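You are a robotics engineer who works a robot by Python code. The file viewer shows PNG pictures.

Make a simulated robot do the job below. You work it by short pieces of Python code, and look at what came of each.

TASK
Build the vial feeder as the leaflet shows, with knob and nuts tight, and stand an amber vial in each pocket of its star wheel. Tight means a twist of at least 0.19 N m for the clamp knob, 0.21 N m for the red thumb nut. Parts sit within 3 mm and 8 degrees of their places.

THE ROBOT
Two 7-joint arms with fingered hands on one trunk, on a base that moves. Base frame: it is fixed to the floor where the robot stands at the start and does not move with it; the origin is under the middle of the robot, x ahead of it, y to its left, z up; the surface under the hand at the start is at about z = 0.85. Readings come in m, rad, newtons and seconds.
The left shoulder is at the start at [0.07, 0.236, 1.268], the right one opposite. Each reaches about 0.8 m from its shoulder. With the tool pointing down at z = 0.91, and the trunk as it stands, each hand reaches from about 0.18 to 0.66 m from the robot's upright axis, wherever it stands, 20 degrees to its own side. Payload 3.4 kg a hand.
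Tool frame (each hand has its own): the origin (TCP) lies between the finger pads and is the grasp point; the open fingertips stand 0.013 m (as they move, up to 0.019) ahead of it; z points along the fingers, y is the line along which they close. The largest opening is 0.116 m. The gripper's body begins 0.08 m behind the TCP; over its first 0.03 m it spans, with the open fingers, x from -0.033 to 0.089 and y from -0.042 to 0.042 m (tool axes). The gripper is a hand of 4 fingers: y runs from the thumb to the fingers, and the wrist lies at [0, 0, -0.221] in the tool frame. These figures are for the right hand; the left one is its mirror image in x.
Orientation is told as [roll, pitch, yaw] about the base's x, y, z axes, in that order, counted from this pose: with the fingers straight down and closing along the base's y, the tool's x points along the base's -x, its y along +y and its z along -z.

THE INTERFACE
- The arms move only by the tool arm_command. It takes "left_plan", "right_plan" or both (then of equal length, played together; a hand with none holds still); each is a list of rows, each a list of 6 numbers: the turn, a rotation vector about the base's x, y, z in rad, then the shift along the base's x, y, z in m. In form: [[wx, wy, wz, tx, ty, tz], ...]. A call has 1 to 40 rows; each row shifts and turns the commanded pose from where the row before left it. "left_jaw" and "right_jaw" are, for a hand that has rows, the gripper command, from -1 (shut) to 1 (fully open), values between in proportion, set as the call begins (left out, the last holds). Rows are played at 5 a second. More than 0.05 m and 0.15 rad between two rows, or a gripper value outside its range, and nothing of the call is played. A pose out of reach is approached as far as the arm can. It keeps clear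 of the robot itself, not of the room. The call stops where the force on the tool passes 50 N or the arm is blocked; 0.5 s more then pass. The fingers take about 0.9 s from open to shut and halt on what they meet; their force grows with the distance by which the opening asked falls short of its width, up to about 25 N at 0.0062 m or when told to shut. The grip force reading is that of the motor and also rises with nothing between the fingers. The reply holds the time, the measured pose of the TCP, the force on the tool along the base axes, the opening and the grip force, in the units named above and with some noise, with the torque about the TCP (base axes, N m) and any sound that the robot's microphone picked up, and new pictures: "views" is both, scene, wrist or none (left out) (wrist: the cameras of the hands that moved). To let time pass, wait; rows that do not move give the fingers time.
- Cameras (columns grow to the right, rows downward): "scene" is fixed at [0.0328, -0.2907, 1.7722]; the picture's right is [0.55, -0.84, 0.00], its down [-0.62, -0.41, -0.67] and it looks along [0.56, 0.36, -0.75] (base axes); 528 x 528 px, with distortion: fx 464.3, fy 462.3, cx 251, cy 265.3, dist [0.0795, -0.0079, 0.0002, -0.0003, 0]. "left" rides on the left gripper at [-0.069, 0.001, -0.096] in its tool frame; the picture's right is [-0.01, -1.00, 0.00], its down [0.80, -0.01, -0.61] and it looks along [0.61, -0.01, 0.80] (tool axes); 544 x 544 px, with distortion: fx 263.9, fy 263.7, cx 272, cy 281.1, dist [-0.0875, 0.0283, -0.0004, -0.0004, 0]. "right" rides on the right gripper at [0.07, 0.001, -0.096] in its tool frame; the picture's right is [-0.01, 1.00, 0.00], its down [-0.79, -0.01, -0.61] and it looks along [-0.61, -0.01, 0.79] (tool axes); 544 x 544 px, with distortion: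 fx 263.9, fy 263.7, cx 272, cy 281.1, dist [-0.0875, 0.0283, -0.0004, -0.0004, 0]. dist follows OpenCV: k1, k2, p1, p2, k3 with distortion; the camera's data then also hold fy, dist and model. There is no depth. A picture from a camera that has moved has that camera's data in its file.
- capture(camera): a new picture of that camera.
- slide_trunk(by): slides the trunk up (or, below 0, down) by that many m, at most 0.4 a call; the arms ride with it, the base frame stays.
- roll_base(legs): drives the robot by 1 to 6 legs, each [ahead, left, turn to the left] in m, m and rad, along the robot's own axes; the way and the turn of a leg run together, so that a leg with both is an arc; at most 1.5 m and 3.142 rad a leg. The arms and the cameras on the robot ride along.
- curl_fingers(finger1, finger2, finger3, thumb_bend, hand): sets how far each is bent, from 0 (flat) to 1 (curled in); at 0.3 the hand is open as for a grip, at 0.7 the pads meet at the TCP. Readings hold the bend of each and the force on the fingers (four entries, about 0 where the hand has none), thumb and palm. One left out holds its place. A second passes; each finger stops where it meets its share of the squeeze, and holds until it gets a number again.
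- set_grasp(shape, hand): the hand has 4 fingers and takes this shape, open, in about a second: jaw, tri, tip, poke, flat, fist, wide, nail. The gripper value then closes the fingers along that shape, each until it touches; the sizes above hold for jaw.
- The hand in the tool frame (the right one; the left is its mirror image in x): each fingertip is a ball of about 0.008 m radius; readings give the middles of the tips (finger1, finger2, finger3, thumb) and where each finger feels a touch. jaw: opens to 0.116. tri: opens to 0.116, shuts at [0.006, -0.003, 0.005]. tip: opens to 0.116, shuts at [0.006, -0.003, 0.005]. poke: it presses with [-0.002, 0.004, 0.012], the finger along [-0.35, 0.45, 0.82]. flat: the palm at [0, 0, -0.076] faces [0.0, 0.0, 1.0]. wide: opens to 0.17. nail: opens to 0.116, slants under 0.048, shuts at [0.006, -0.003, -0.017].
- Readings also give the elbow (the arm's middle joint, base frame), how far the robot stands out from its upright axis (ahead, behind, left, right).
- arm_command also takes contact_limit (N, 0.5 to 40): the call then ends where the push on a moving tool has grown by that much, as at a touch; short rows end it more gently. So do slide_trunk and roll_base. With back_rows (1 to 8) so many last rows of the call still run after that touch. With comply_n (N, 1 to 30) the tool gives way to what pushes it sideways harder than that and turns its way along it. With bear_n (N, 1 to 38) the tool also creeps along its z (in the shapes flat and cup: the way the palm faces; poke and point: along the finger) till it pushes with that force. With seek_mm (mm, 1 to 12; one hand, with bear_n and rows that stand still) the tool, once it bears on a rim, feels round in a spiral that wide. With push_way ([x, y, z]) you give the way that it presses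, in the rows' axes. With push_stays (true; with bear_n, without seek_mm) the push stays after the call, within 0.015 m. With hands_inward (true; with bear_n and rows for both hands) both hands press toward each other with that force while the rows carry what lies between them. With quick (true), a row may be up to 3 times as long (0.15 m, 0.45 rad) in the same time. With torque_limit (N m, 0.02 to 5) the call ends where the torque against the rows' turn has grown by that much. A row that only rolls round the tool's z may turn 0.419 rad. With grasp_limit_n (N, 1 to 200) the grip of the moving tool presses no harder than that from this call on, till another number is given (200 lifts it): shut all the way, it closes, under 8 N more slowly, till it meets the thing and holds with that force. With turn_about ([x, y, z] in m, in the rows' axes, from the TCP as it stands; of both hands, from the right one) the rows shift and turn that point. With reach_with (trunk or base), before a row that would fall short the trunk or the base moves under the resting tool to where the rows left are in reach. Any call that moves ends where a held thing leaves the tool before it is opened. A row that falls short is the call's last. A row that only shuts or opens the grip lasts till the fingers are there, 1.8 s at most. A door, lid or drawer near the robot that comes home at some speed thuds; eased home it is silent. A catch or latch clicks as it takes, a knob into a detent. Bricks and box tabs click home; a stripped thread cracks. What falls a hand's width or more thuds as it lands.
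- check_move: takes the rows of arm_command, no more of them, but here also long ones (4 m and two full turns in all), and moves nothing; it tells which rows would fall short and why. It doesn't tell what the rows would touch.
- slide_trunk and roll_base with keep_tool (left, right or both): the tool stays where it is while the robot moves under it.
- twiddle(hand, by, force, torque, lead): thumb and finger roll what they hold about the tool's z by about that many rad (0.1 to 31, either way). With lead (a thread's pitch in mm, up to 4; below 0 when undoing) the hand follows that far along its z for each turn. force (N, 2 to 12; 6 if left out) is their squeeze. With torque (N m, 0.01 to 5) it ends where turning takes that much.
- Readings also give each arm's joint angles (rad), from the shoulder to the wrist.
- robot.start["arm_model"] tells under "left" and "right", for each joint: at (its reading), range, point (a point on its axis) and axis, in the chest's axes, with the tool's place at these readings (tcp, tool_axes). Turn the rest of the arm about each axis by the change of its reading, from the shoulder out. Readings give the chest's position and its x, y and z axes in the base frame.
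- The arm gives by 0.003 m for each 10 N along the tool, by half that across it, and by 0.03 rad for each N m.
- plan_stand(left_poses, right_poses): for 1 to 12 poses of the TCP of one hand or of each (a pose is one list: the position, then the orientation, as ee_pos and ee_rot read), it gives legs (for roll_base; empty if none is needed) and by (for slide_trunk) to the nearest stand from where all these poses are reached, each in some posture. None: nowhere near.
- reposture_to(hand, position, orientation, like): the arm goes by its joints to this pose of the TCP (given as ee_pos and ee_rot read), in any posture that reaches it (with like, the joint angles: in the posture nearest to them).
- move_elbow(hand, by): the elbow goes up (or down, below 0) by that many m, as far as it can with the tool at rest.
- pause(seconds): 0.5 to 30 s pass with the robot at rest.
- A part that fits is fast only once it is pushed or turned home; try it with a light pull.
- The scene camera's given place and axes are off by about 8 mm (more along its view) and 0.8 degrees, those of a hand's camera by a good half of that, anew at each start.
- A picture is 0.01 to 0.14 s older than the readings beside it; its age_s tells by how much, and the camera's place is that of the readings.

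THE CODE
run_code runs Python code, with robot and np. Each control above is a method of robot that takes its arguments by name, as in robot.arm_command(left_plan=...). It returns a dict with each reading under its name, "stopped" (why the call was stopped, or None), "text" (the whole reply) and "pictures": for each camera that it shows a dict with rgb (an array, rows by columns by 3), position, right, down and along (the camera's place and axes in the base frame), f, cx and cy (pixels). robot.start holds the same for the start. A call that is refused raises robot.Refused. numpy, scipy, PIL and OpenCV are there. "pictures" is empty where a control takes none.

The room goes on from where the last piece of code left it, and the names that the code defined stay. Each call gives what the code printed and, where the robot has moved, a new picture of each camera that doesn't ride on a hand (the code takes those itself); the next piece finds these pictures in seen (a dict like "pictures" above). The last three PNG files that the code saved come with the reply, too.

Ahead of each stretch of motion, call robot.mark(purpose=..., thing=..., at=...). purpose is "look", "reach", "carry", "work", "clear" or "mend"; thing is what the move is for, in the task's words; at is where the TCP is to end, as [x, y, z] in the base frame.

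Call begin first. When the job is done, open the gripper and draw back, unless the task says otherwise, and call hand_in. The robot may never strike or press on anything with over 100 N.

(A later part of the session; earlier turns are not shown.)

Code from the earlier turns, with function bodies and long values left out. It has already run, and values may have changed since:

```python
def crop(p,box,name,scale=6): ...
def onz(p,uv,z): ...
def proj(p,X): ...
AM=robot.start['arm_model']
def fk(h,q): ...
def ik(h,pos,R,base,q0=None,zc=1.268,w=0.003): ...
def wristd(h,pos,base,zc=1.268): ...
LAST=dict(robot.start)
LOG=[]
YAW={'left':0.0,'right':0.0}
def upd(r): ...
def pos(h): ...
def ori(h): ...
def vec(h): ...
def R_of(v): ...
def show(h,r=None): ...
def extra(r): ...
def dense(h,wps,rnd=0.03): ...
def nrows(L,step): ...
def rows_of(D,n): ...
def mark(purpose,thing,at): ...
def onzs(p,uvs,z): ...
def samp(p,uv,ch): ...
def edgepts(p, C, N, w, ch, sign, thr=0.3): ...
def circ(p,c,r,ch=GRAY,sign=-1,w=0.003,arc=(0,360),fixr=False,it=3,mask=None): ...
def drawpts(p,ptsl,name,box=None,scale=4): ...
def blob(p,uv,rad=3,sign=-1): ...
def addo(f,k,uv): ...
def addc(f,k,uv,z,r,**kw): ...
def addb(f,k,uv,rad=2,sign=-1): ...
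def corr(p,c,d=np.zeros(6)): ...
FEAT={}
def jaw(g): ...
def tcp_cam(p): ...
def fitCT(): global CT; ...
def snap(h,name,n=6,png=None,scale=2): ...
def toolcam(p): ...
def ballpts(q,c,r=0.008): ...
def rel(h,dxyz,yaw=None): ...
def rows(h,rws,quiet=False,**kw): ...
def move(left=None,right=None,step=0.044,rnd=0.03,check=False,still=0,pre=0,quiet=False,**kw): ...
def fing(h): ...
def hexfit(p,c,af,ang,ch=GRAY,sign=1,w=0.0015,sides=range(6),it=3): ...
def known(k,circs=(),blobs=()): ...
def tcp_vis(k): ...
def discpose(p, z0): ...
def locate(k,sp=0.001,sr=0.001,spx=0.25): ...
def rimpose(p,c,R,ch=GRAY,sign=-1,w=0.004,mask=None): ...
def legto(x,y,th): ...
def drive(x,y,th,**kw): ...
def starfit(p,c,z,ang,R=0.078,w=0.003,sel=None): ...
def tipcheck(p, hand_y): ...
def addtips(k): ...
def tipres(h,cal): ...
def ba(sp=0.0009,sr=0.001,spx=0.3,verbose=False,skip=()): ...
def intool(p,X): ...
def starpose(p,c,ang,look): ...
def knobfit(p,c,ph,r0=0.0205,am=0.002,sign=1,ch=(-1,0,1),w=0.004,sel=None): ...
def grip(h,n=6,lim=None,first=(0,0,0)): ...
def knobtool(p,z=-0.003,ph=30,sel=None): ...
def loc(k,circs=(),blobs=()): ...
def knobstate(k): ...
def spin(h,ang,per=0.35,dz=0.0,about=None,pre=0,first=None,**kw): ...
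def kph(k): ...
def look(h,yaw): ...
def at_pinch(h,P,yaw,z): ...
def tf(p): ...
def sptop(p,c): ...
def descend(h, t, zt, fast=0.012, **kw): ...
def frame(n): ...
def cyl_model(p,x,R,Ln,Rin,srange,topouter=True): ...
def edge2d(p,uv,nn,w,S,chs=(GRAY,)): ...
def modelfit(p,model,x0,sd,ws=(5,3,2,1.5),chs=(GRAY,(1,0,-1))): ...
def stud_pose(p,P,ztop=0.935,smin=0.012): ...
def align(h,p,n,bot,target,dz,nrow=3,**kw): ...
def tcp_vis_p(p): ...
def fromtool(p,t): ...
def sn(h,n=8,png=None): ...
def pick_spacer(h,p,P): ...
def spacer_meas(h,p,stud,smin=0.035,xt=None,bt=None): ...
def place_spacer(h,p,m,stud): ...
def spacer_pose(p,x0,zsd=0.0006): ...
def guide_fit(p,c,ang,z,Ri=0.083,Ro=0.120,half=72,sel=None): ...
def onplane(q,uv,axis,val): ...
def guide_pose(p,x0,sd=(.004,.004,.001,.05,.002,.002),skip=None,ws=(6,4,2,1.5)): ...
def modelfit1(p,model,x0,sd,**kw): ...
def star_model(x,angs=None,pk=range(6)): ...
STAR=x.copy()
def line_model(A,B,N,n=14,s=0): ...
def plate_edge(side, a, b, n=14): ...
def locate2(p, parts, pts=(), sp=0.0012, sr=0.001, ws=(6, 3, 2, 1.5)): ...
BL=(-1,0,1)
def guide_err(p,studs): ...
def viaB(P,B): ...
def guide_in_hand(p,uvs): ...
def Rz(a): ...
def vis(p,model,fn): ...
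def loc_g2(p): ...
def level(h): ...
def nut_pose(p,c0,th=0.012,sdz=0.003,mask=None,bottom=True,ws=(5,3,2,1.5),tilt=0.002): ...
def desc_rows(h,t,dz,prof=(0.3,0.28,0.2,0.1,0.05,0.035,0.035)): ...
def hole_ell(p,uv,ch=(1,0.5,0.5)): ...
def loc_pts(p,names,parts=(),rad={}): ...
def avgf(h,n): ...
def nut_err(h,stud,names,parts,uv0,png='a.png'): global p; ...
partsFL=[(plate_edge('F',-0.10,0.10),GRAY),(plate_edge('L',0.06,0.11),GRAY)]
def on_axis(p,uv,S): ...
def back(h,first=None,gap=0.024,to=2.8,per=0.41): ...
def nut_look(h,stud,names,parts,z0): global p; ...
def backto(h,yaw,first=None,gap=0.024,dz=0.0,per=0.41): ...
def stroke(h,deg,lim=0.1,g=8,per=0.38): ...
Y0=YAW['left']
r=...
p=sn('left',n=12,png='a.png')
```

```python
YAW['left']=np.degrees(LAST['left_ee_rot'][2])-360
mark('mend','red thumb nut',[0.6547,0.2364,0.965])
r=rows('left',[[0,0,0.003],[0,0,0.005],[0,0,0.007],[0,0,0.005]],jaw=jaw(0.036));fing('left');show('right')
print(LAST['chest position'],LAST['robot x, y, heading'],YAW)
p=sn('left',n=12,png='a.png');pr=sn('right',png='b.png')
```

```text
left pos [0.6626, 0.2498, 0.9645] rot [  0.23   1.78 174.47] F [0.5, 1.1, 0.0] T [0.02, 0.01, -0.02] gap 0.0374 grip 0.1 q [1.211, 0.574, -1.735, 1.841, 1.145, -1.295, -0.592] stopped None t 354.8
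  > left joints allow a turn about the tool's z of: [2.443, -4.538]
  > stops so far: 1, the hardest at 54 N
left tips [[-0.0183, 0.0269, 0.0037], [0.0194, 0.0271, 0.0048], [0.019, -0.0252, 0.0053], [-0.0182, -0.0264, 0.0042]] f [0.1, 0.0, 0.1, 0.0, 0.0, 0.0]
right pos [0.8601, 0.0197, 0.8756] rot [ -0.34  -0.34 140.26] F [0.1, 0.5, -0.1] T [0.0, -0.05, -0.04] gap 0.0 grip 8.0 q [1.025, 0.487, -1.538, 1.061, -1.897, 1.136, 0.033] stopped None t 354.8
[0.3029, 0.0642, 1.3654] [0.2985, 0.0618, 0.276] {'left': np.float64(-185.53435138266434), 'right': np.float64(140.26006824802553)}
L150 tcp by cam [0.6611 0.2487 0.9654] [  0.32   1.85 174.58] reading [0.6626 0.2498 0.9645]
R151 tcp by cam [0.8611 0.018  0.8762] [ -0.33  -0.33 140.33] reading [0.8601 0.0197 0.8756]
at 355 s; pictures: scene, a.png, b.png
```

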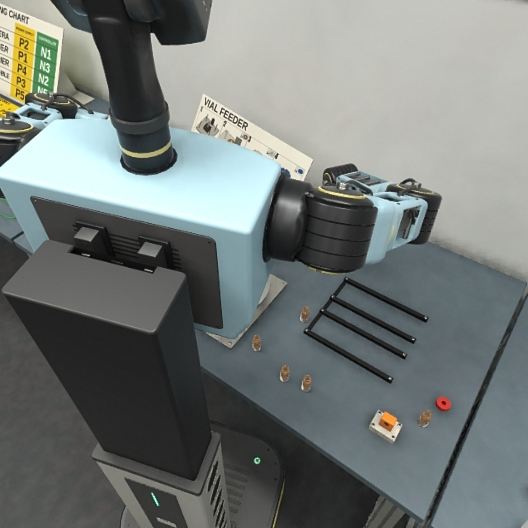

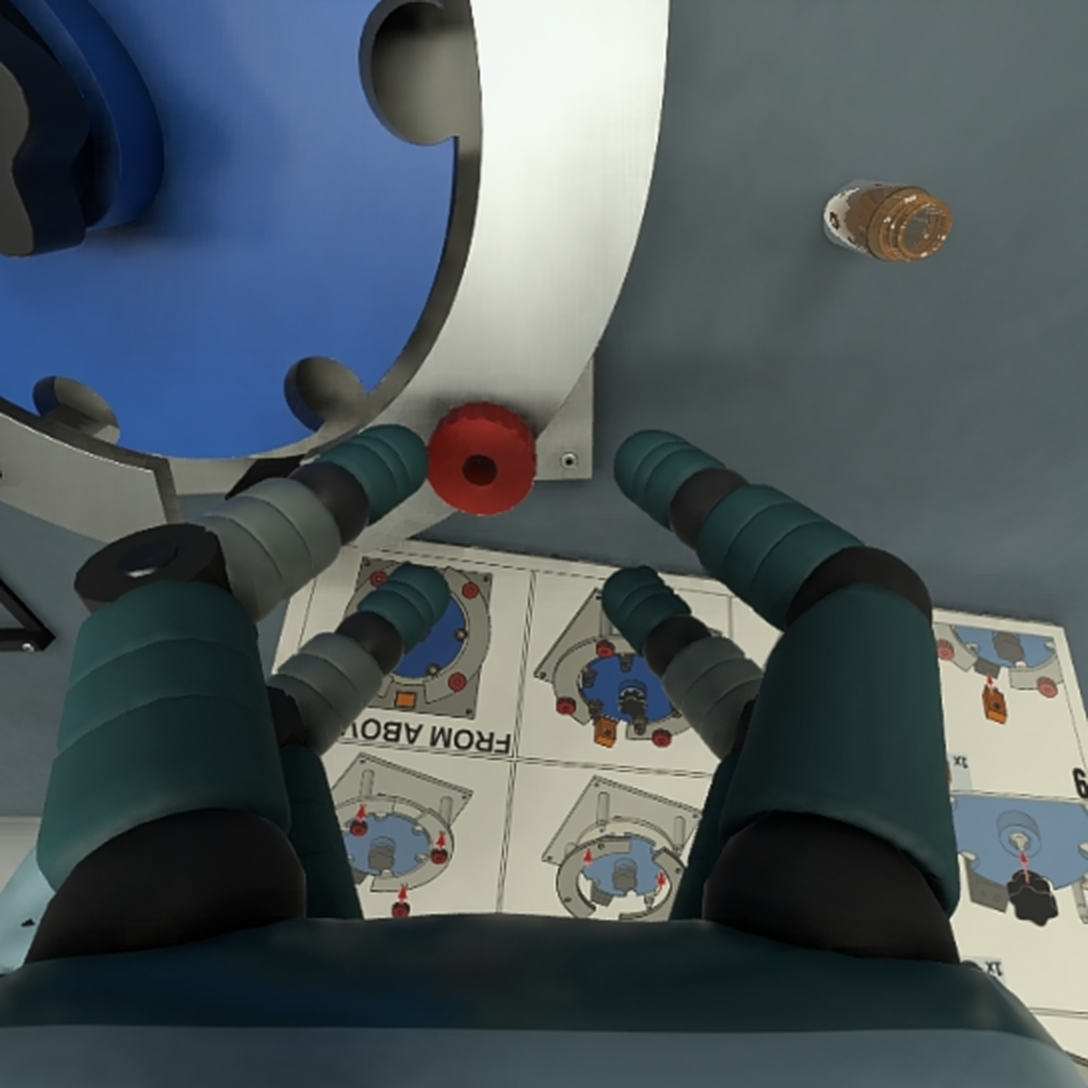

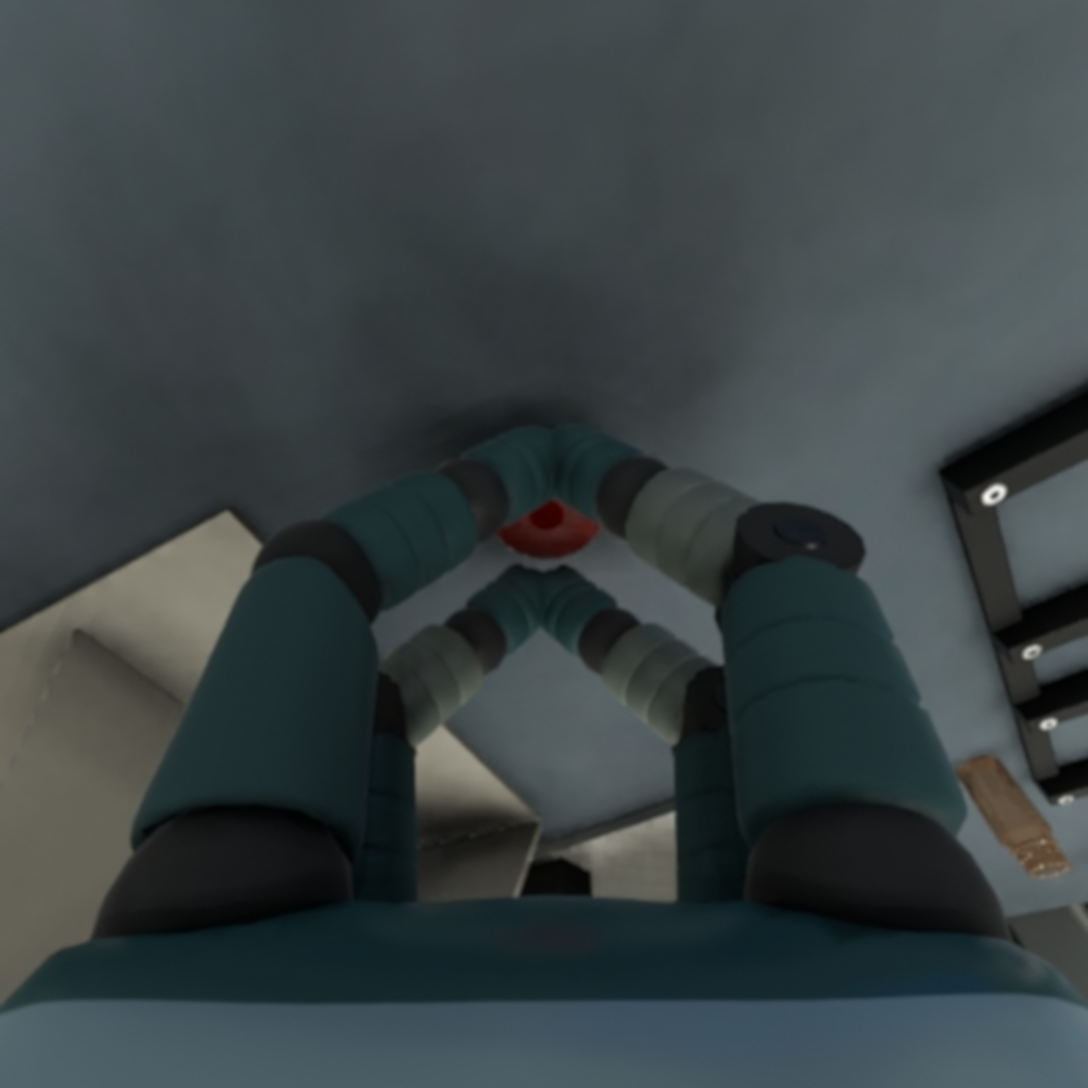

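```python
for l in LOG[-16:]: print(l['clock'],l.get('right_finger forces'),l.get('right_fingertips'),l.get('right_grip_force'),l.get('chest position'))
E,U=loc_pts(p,['scFL'],[(star_model(STAR,(70,25),pk=[0,5,4]),BL)])
a=nut_pose(p,onz(p,(239.5,235),0.943),th=0.0094,sdz=0.003,tilt=0.05);print(a['x'],a['e'],on_axis(p,proj(p,a['x'][:3])[0],FEAT['stFL']))
drawpts(p,[a['M'],E,U],'a.png',box=(0,0,340,280),scale=4)
print(onz(pr,(273.5,256.5),0.864))
```

```text
305.6 [0.0, 0.0, 0.0, 0.0, 0.0, 0.0] [[0.0193, 0.0247, 0.0049], [-0.0193, 0.0247, 0.0048], [-0.0188, -0.0248, 0.0045], [0.0177, -0.0244, 0.0045]] 0.0 [0.2999, 0.0649, 1.3656]
308.3 [1.3, 0.1, 0.1, 0.1, 0.0, 0.0] [[0.0193, 0.0247, 0.0049], [-0.0193, 0.0247, 0.0048], [-0.0188, -0.0248, 0.0045], [0.0177, -0.0244, 0.0045]] 0.0 [0.2998, 0.0649, 1.3657]
311.2 [12.6, 0.0, 0.0, 0.1, 0.1, 0.0] [[0.0189, 0.0068, 0.004], [-0.0194, 0.0026, 0.0018], [-0.0189, -0.0043, 0.003], [0.0193, -0.0041, 0.003]] 7.7 [0.3, 0.065, 1.3656]
312.5 [11.5, 0.1, 0.0, 0.1, 0.0, 0.1] [[0.0189, 0.0068, 0.004], [-0.019, 0.0018, 0.001], [-0.0189, -0.0043, 0.003], [0.0193, -0.0041, 0.003]] 8.2 [0.3, 0.065, 1.3656]
316.0 [0.1, 0.0, 0.1, 0.1, 0.1, 0.0] [[0.0189, 0.0057, 0.0042], [-0.0185, 0.0026, 0.0017], [-0.0193, -0.0054, 0.0038], [0.0185, -0.0018, 0.0028]] 8.5 [0.3026, 0.063, 1.3674]
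317.0 [0.0, 6.7, 6.8, 0.1, 0.1, 0.1] [[0.0189, 0.0057, 0.0042], [-0.0191, 0.0018, 0.0027], [-0.0193, -0.0054, 0.0038], [0.0185, -0.0018, 0.0028]] 8.2 [0.3027, 0.063, 1.3674]
318.6 [0.0, 0.0, 0.1, 0.1, 0.0, 0.0] [[0.0189, 0.0057, 0.0042], [-0.0191, 0.0018, 0.0027], [-0.0192, -0.0039, 0.0045], [0.0185, -0.0018, 0.0028]] 7.8 [0.3029, 0.0628, 1.3673]
323.1 [0.1, 6.5, 6.9, 0.1, 0.0, 0.1] [[0.0189, 0.0057, 0.0042], [-0.0191, 0.0018, 0.0027], [-0.0189, -0.0032, 0.003], [0.0185, -0.0018, 0.0028]] 7.8 [0.3024, 0.0628, 1.3674]
324.8 [0.0, 6.4, 6.7, 0.0, 0.1, 0.0] [[0.0189, 0.0057, 0.0042], [-0.0191, 0.0018, 0.0027], [-0.0189, -0.0032, 0.003], [0.0185, -0.0018, 0.0028]] 7.6 [0.303, 0.0628, 1.3674]
329.3 [0.0, 0.1, 0.0, 0.0, 0.1, 0.0] [[0.0189, 0.0057, 0.0042], [-0.0192, 0.0026, 0.0035], [-0.0189, -0.0032, 0.003], [0.0185, -0.0018, 0.0028]] 8.2 [0.3045, 0.0647, 1.3659]
335.8 [0.0, 0.0, 0.0, 0.1, 0.1, 0.1] [[0.0189, 0.0057, 0.0042], [-0.0192, 0.0026, 0.0035], [-0.0189, -0.0032, 0.003], [0.0185, -0.0018, 0.0028]] 8.3 [0.3044, 0.0639, 1.3671]
340.5 [0.0, 0.0, 0.1, 0.0, 0.0, 0.0] [[0.0189, 0.0057, 0.0042], [-0.0192, 0.0026, 0.0035], [-0.0189, -0.0032, 0.003], [0.0185, -0.0018, 0.0028]] 7.6 [0.3018, 0.0638, 1.3671]
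345.2 [0.0, 0.0, 0.0, 0.0, 0.1, 0.0] [[0.0189, 0.0057, 0.0042], [-0.0189, 0.0018, 0.003], [-0.0197, -0.0046, 0.0047], [0.0185, -0.0018, 0.0028]] 7.9 [0.3031, 0.0639, 1.3663]
349.5 [0.0, 0.1, 0.1, 0.0, 0.0, 0.1] [[0.0189, 0.0057, 0.0042], [-0.0188, 0.0031, 0.0033], [-0.0197, -0.0046, 0.0047], [0.0185, -0.0018, 0.0028]] 8.2 [0.3006, 0.0536, 1.3653]
351.8 [0.0, 0.0, 0.1, 0.1, 0.1, 0.1] [[0.0189, 0.0057, 0.0042], [-0.0188, 0.0031, 0.0033], [-0.0197, -0.0046, 0.0047], [0.0185, -0.0018, 0.0028]] 8.2 [0.2999, 0.0647, 1.3641]
354.8 [0.0, 0.1, 0.0, 0.0, 0.1, 0.0] [[0.0189, 0.0057, 0.0042], [-0.0188, 0.0031, 0.0033], [-0.0197, -0.0046, 0.0047], [0.0185, -0.0018, 0.0028]] 8.0 [0.3029, 0.0642, 1.3654]
locate2 [ 0.58 -0.15 -1.09 -0.28 -0.03  1.03] n 58 res 0.08 [-0.3  0. ] tcp [0.6617 0.2486 0.9643]
[ 0.6546  0.2363  0.942   0.0087 -0.003   0.003 ] 0.15130640902598394 [0.6546 0.2363 0.942 ]
[0.8606 0.0173 0.864 ]
at 355 s; pictures: a.png
```

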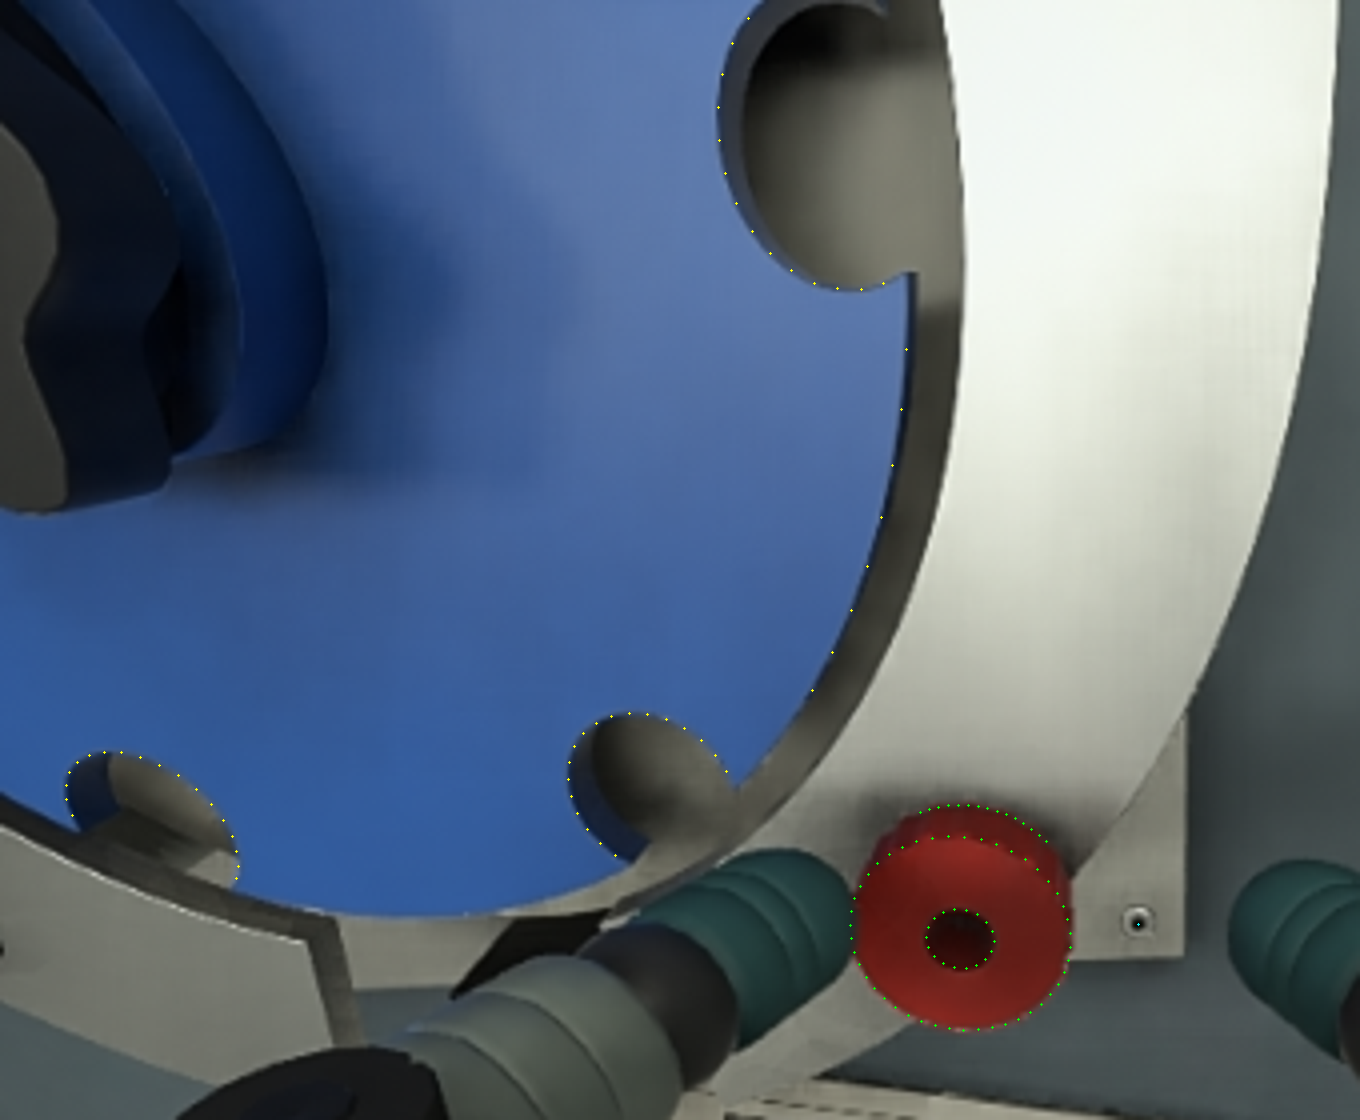

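```python
mark('mend','red thumb nut',[0.6547,0.2364,0.9435])
move(left=[[0.655,0.238,0.962,-90],[0.6535,0.2364,0.956,8],[0.6535,0.2364,0.9435,10]],rnd=0.02,still=1)
t=nut_look('left','stFL',['scFL','scFR','phB','phS'],partsFL,0.942);print(LAST['left_elbow'])
```

```text
left pos [0.6517, 0.2356, 0.9428] rot [0.46 0.17 9.97] F [-0.1, 1.1, 1.0] T [-0.04, 0.0, 0.01] gap 0.0367 grip 0.0 q [0.74, 0.492, -1.274, 1.784, 0.84, -1.581, 2.648] stopped None t 360.9
  > left joints allow a turn about the tool's z of: [5.934, -1.047]
  > stops so far: 1, the hardest at 54 N
L152 tcp by cam [0.6531 0.2377 0.9436] [ 0.36  0.37 10.11] reading [0.6517 0.2356 0.9428]
locate2 [ 0.37 -1.47  0.26  0.4  -0.78 -4.82] n 27 res 0.06 [ 0.8  1.9 -0.7 -0.1 -0.   1.   0.   0.7] tcp [0.6535 0.2366 0.9439]
[ 0.6549  0.2369  0.9424  0.0094 -0.0088 -0.0227] 0.13376888420768618 tool [-0.0015 -0.      0.0014] on axis [0.6546 0.2369 0.942 ]
[0.4439, 0.4594, 1.1837]
at 361 s; pictures: scene, a.png, b.png
```

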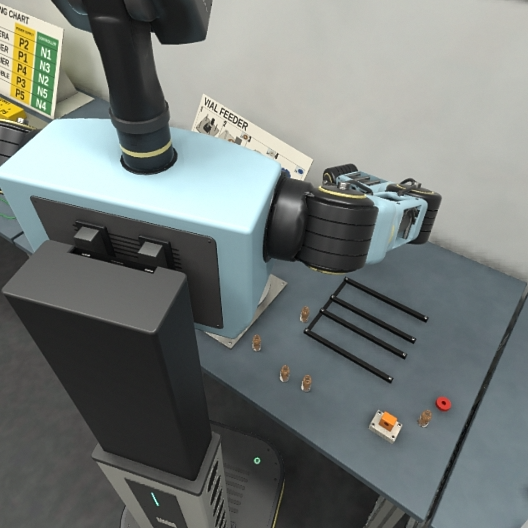

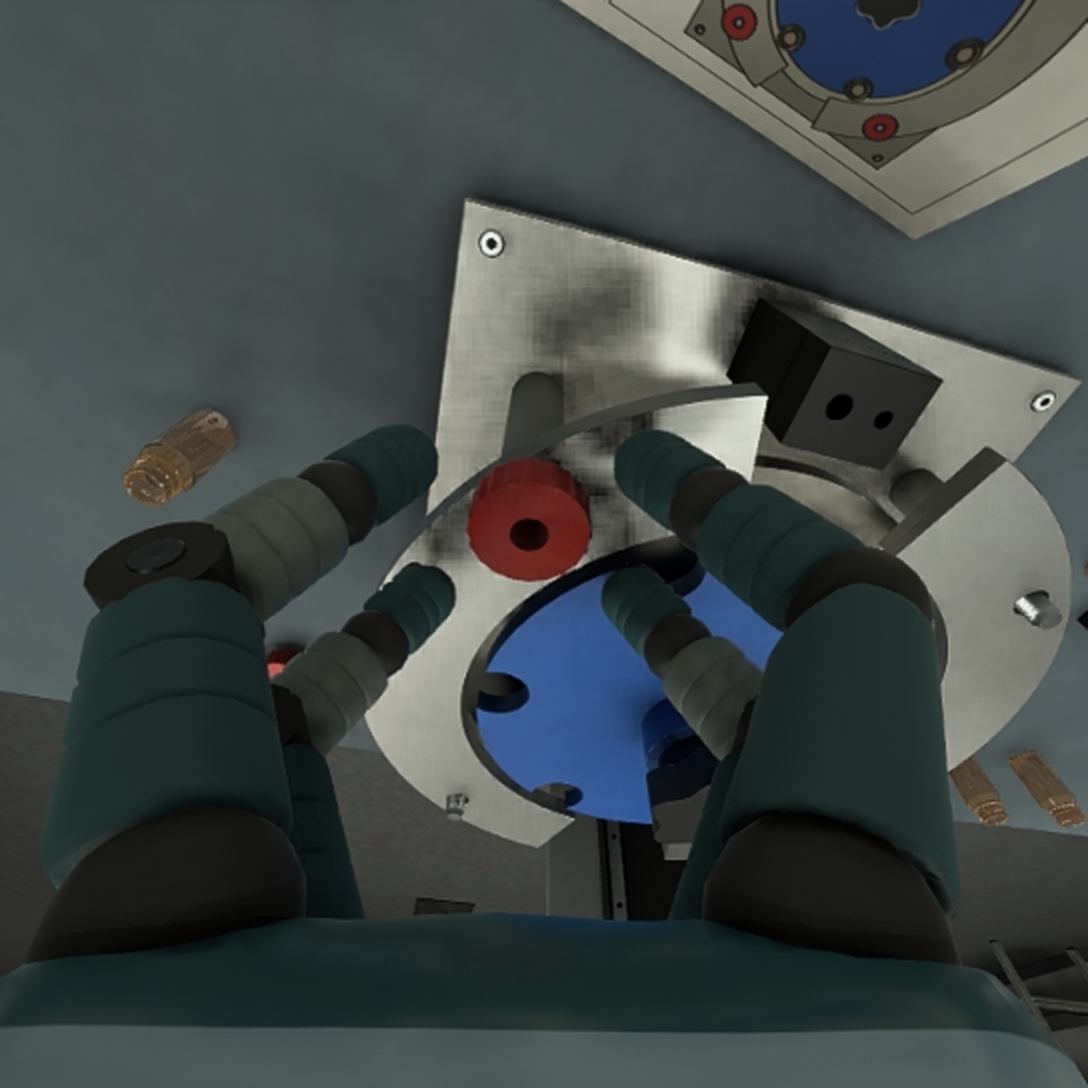

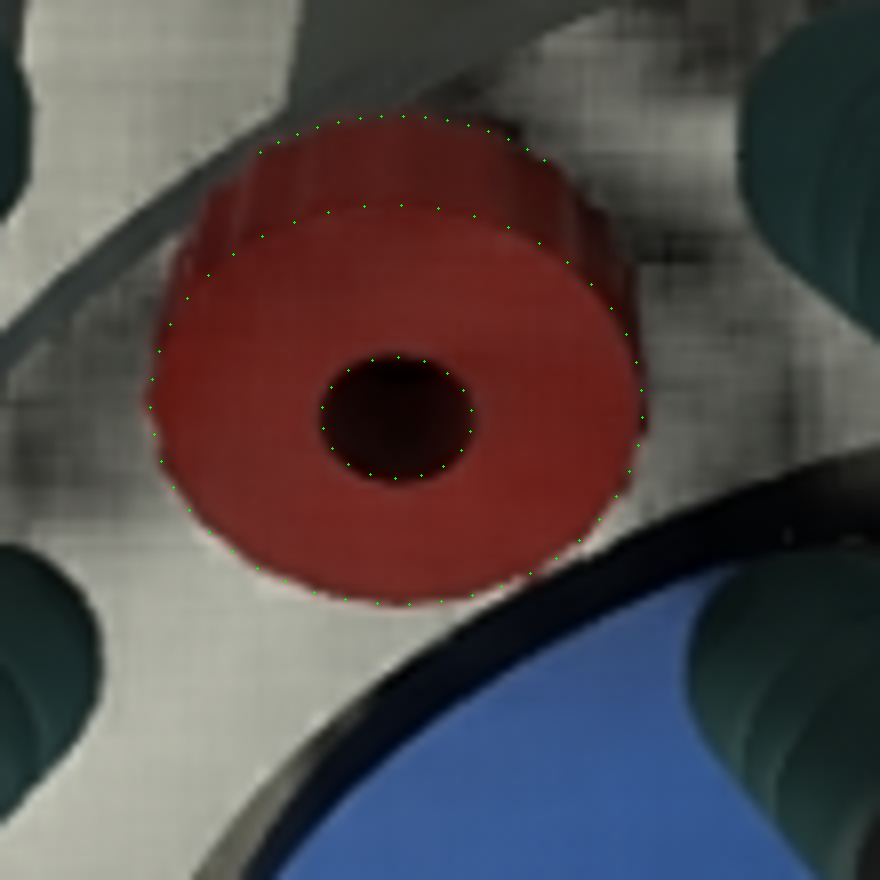

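```python
mark('work','red thumb nut',[0.6547,0.2364,0.942])
def stroke(h,deg,lim=0.1,g=8,per=0.33,first=None,dz=None):
    r=spin(h,-np.radians(deg),per=per,pre=2,first=None if first is None else [0,0,0]+list(first),dz=-0.00125*deg/360 if dz is None else dz,jaw=-1,grasp_limit_n=g,torque_limit=lim);fing(h);return r
def backto(h,yaw,gap=0.036,lift=0.006,dxy=(0,0),dz=0.0,per=0.33):
    ang=np.radians(yaw-YAW[h]);n=int(np.ceil(abs(ang)/per));y0=YAW[h]
    rws=[[0]*6,[0,0,0,0,0,lift],[0,0,0.12,dxy[0],dxy[1],0]]+[[0,0,(ang-0.24)/n,0,0,0]]*n+[[0,0,0.12,0,0,-lift*0.6],[0,0,0,0,0,-lift*0.4+dz]]
    r=rows(h,rws,quiet=True,jaw=jaw(gap),contact_limit=None) if False else rows(h,rws,quiet=True,jaw=jaw(gap))
    y=np.degrees(LAST[h+'_ee_rot'][2]);YAW[h]=y+360*round((yaw-y)/360);show(h);extra(r)
    if r['stopped']: raise RuntimeError('stopped in back swing')
    return r
Y0=10
r=stroke('left',315,first=[0.0007,0.0001,-0.0007])
p=sn('left',n=8,png='a.png')
```

```text
left pos [0.652, 0.2365, 0.9407] rot [ 0.23  0.52 55.23] F [1.1, -1.5, 0.9] T [0.01, -0.03, -0.01] gap 0.0005 grip 5.1 q [1.358, 0.461, -1.981, 1.772, 1.262, -1.127, -2.608] stopped None t 367.2
  > left joints allow a turn about the tool's z of: [0.349, -6.283]
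  > stops so far: 1, the hardest at 54 N
  turned -314.7
left tips [[-0.0189, 0.0063, 0.0028], [0.0188, 0.0034, 0.0025], [0.0187, -0.0043, 0.0047], [-0.019, -0.0059, 0.0032]] f [5.6, 4.3, 5.3, 0.0, 6.1, 0.0]
L153 tcp by cam [0.6535 0.2363 0.9404] [ 0.25  0.46 55.12] reading [0.652  0.2365 0.9407]
at 367 s; pictures: scene, a.png
```

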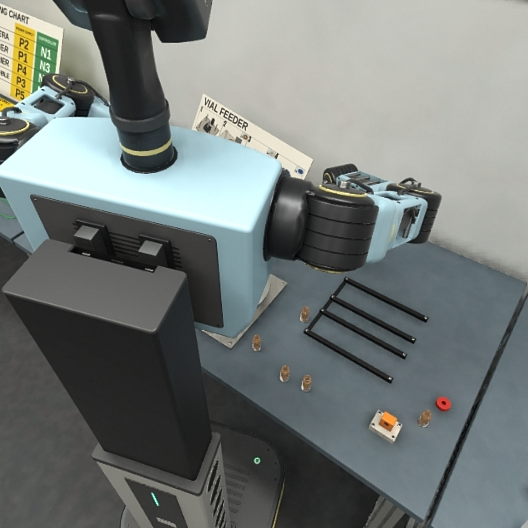

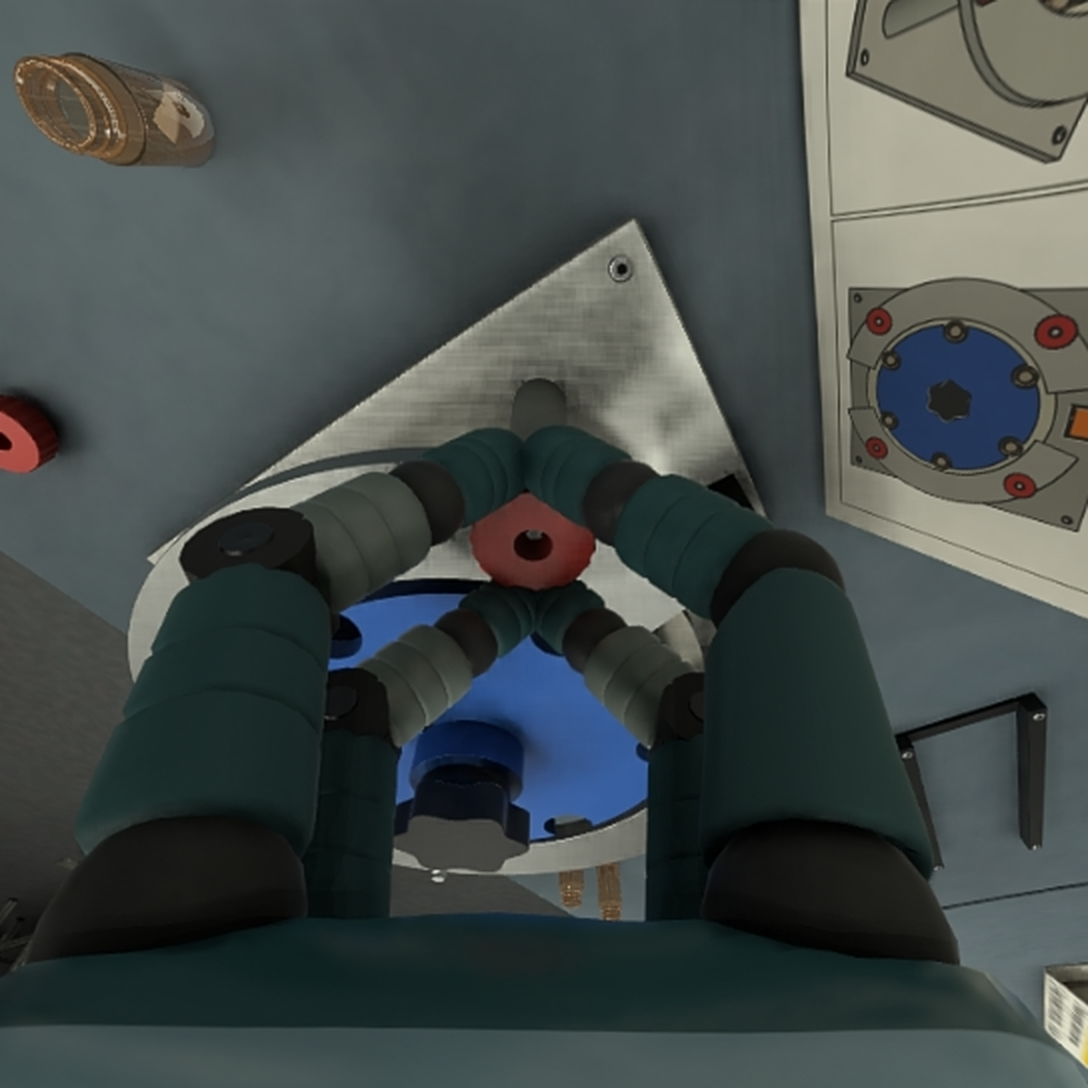

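```python
backto('left',Y0,dz=0.0008)
t=nut_look('left','stFL',['scFL','scFR','phB','phS'],partsFL,0.941)
```

```text
left pos [0.6525, 0.2367, 0.9408] rot [ 0.29  0.23 10.03] F [-0.1, -0.4, 0.0] T [0.0, 0.02, -0.03] gap 0.0379 grip 0.1 q [0.761, 0.497, -1.3, 1.773, 0.855, -1.557, 2.653] stopped None t 372.7
  > left joints allow a turn about the tool's z of: [5.934, -1.047]
  > stops so far: 1, the hardest at 54 N
L154 tcp by cam [0.655  0.2378 0.9409] [ 0.24  0.14 10.12] reading [0.6525 0.2367 0.9408]
locate2 [ 0.07 -1.    1.    0.41 -0.75 -5.22] n 27 res 0.06 [ 0.7  1.9 -0.3 -0.1 -0.1  0.9  0.   0.7] tcp [0.6551 0.2372 0.9418]
[ 0.6548  0.2367  0.9413  0.0093 -0.0127 -0.0201] 0.1110200576368486 tool [ 0.0004 -0.0004  0.0005] on axis [0.6546 0.2367 0.9411]
at 373 s; pictures: scene, a.png, b.png
```

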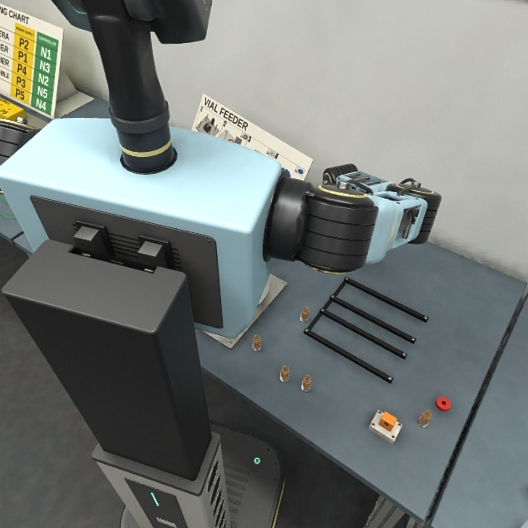

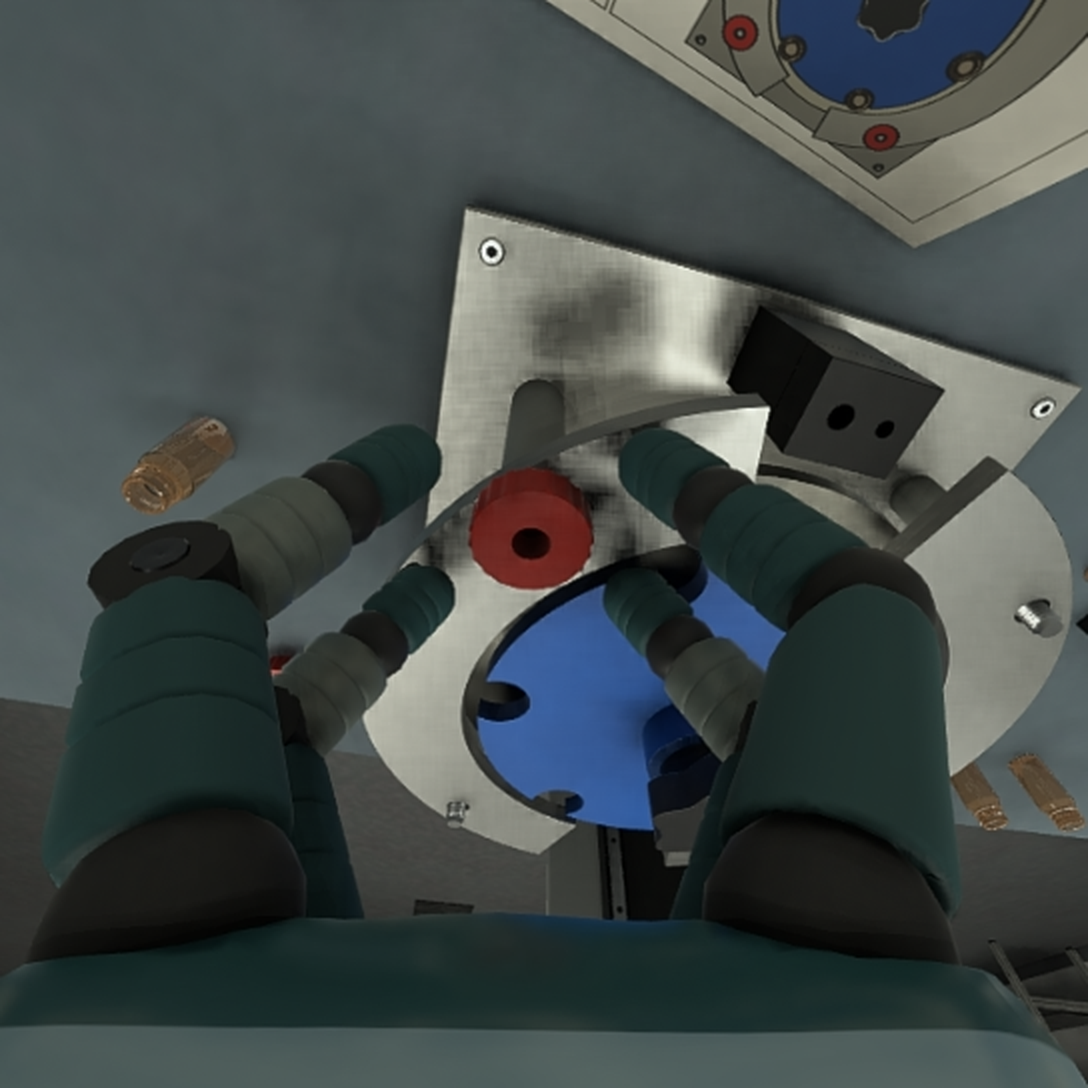

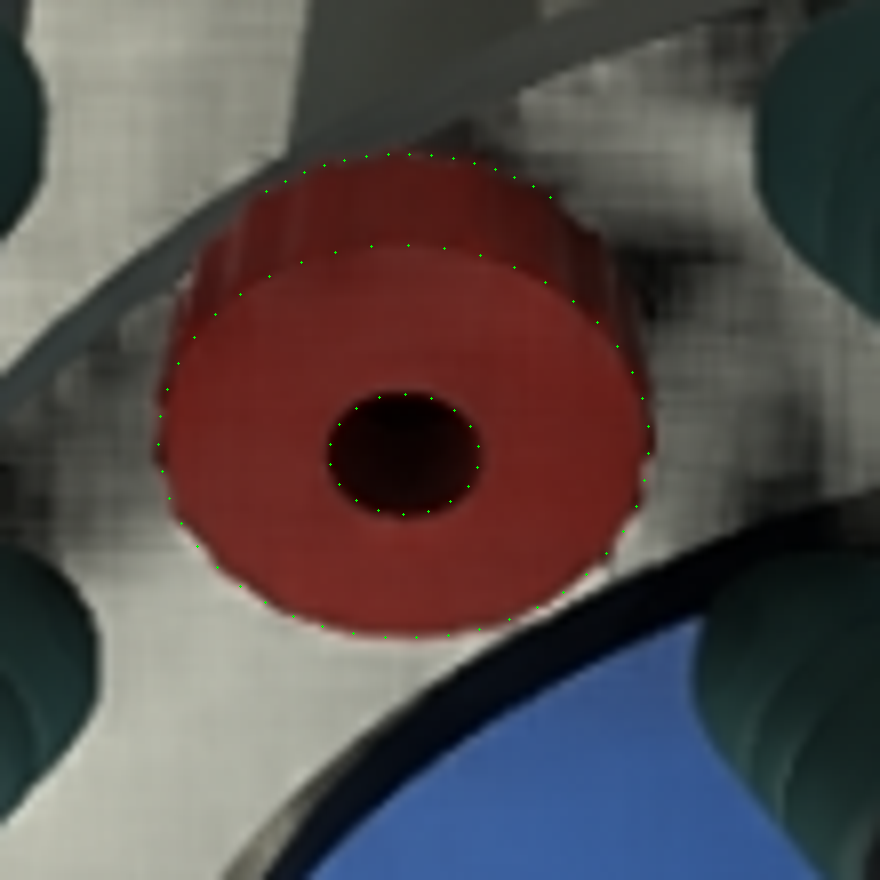

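```python
r=stroke('left',315,first=[0,0,0.0003],dz=-0.0006,per=0.3)
```

```text
left pos [0.6526, 0.2349, 0.9419] rot [  0.34   0.52 113.27] F [-0.2, -2.9, 2.3] T [0.01, 0.03, 0.03] gap 0.0002 grip 7.8 q [1.292, 0.49, -1.899, 1.78, 1.211, -1.182, -1.609] stopped stopped in row 20 (left hand): the torque grew by the amount asked; the commanded pose is now the measured one t 378.7
  > left joints allow a turn about the tool's z of: [1.396, -5.585]
  > stops so far: 1, the hardest at 54 N
  > stopped in row 20 (left hand): the torque grew by the amount asked; the commanded pose is now the measured one
  turned -256.8
left tips [[-0.0184, 0.0081, 0.0028], [0.0189, 0.0046, 0.0017], [0.0183, -0.0028, 0.0037], [-0.0202, 0.0003, 0.0013]] f [0.0, 0.1, 0.1, 0.0, 0.1, 0.0]
at 379 s; pictures: scene
```

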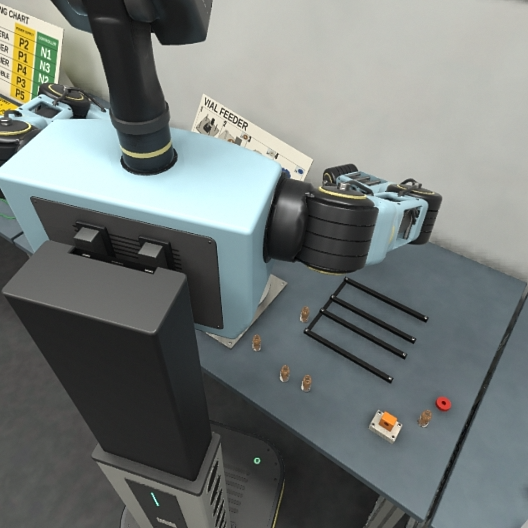

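```python
p=sn('left',n=8);crop(p,(205,200,325,320),'a.png',8)
def tighten(h,goal=0.30,nmax=6,step=0.05,about=None,g=None):
    T=[]
    for k in range(nmax):
        kw={}
        if about is not None: kw['turn_about']=[float(a) for a in about(h)]
        if g is not None and k==0: kw.update(grasp_limit_n=g,jaw=-1)
        y0=np.degrees(LAST[h+'_ee_rot'][2])
        r=rows(h,[[0,0,-step,0,0,0]],quiet=True,**kw);T.append(r[h+'_ft_torque'][2])
        print('T',r[h+'_ft_torque'],'F',r[h+'_ft_force'],'yaw %.2f'%np.degrees(r[h+'_ee_rot'][2]),'grip',r[h+'_grip_force'],r[h+'_finger forces'],r['stopped'])
        if r['stopped'] or T[-1]>=goal: break
        if len(T)>=3 and T[-1]<T[-2]+0.005 and T[-1]<T[-3]+0.02 and T[-1]>0.08: print('slipping');break
    return T
tighten('left',nmax=4,step=0.06)
p2=sn('left',n=8);crop(p2,(205,200,325,320),'b.png',8);fing('left')
```

```text
L155 tcp by cam [0.6534 0.2352 0.9418] [  0.28   0.45 113.39] reading [0.6526 0.2349 0.9419]
T [0.03, 0.0, 0.06] F [-1.4, -3.1, 4.0] yaw 110.52 grip 7.6 [0.1, 0.0, 13.0, 0.0, 13.3, 0.1] None
T [-0.01, 0.01, 0.07] F [-3.2, -3.0, 3.9] yaw 107.43 grip 7.9 [0.0, 0.0, 11.3, 0.0, 0.1, 0.0] None
T [-0.01, -0.02, 0.03] F [-4.0, -2.4, 1.6] yaw 104.05 grip 8.1 [0.1, 0.2, 0.0, 0.0, 0.0, 0.0] None
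T [0.06, 0.01, 0.1] F [-4.1, -0.3, 4.1] yaw 100.73 grip 8.0 [0.0, 0.0, 0.0, 0.1, 0.0, 0.0] None
L156 tcp by cam [0.6515 0.2377 0.941 ] [  0.08   0.21 100.63] reading [0.6506 0.2353 0.9418]
left tips [[-0.0188, 0.0082, 0.004], [0.0184, 0.0056, 0.0021], [0.019, -0.0025, 0.0037], [-0.0189, 0.0012, 0.0021]] f [0.0, 0.0, 0.0, 0.1, 0.0, 0.0]
at 381 s; pictures: scene, a.png, b.png
```

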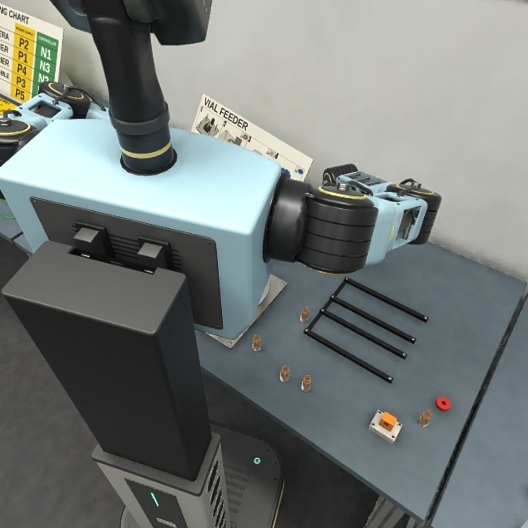

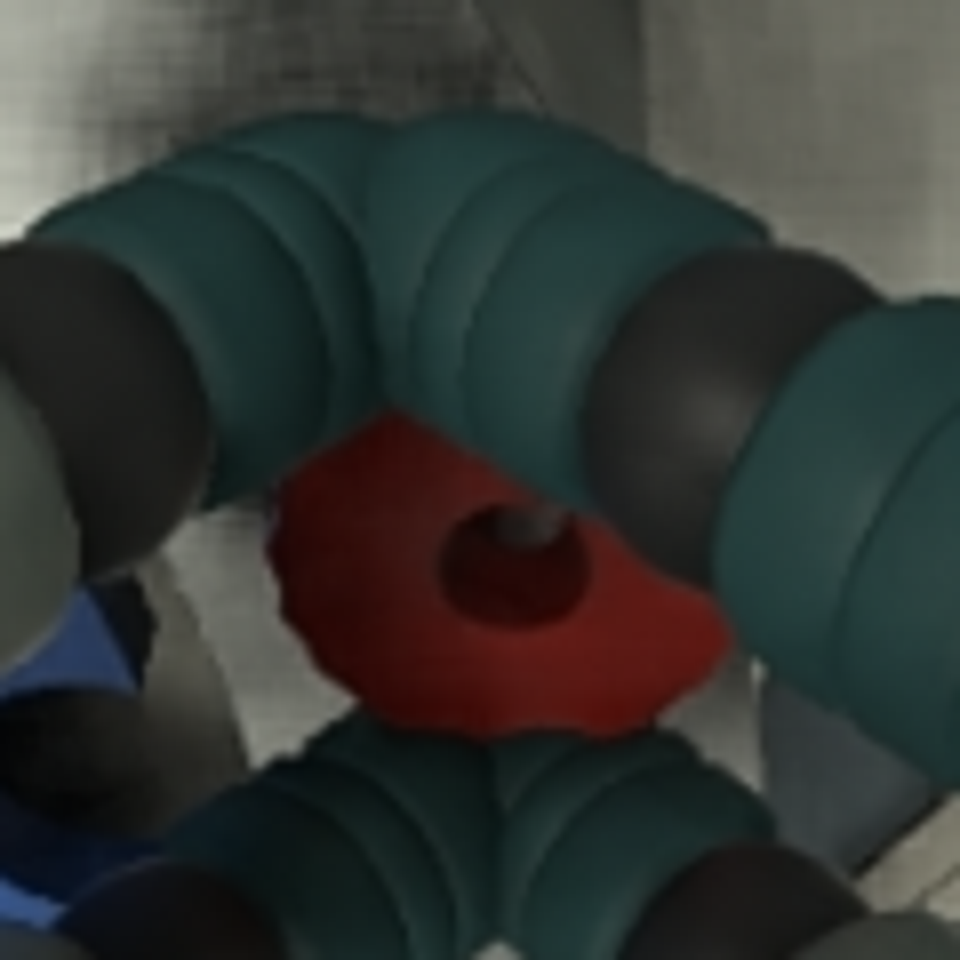

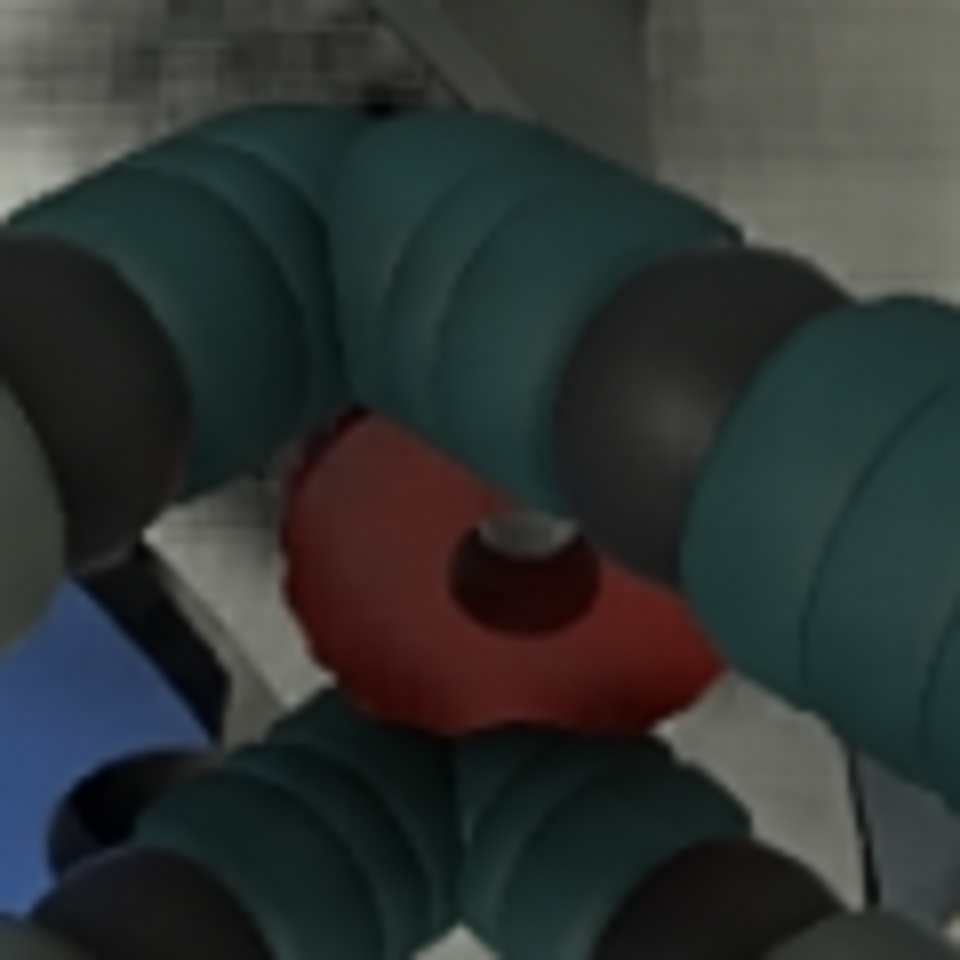

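```python
YAW['left']=np.degrees(LAST['left_ee_rot'][2])-360
S=FEAT['stFL'];offL=np.array([-0.0012,-0.0004,-0.0006])
w=at_pinch('left',S+offL,-150,0.9412)
mark('work','red thumb nut',w[:3])
rows('left',[[0,0,0],[0,0,0.004]],jaw=jaw(0.042),quiet=True)
move(left=[[w[0],w[1],0.9465,-152],w],rnd=0.01,still=1)
p=sn('left',n=12,png='a.png');E,U=loc_pts(p,['scFL'],[(star_model(STAR,(70,25),pk=[0,5]),BL)])
a=nut_pose(p,np.r_[S[:2],0.9402],th=0.0094,sdz=0.002,tilt=0.02);t=intool(p,a['x'][:3]);print(a['x'],a['e'],t);drawpts(p,[a['M'],E,U],'b.png',box=(100,0,400,300),scale=4)
```

```text
left pos [0.6701, 0.247, 0.9405] rot [   0.06   -0.34 -150.23] F [0.4, 0.5, 0.0] T [0.0, -0.01, 0.02] gap 0.0409 grip 0.0 q [1.14, 0.513, -1.7, 1.716, 1.138, -1.3, -0.042] stopped None t 388.6
  > left joints allow a turn about the tool's z of: [2.967, -3.84]
  > stops so far: 1, the hardest at 54 N
L157 tcp by cam [0.6704 0.245  0.9417] [   0.1    -0.28 -150.23] reading [0.6701 0.247  0.9405]
locate2 [-0.49 -0.01 -0.49 -0.02 -0.01  1.34] n 34 res 0.10 [-2.5  6.7] tcp [0.6698 0.2451 0.9412]
[0.6545 0.2365 0.9408 0.0084 0.0009 0.0095] 0.16960745688563775 [-0.0176 -0.0001  0.0005]
at 389 s; pictures: scene, a.png, b.png
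```

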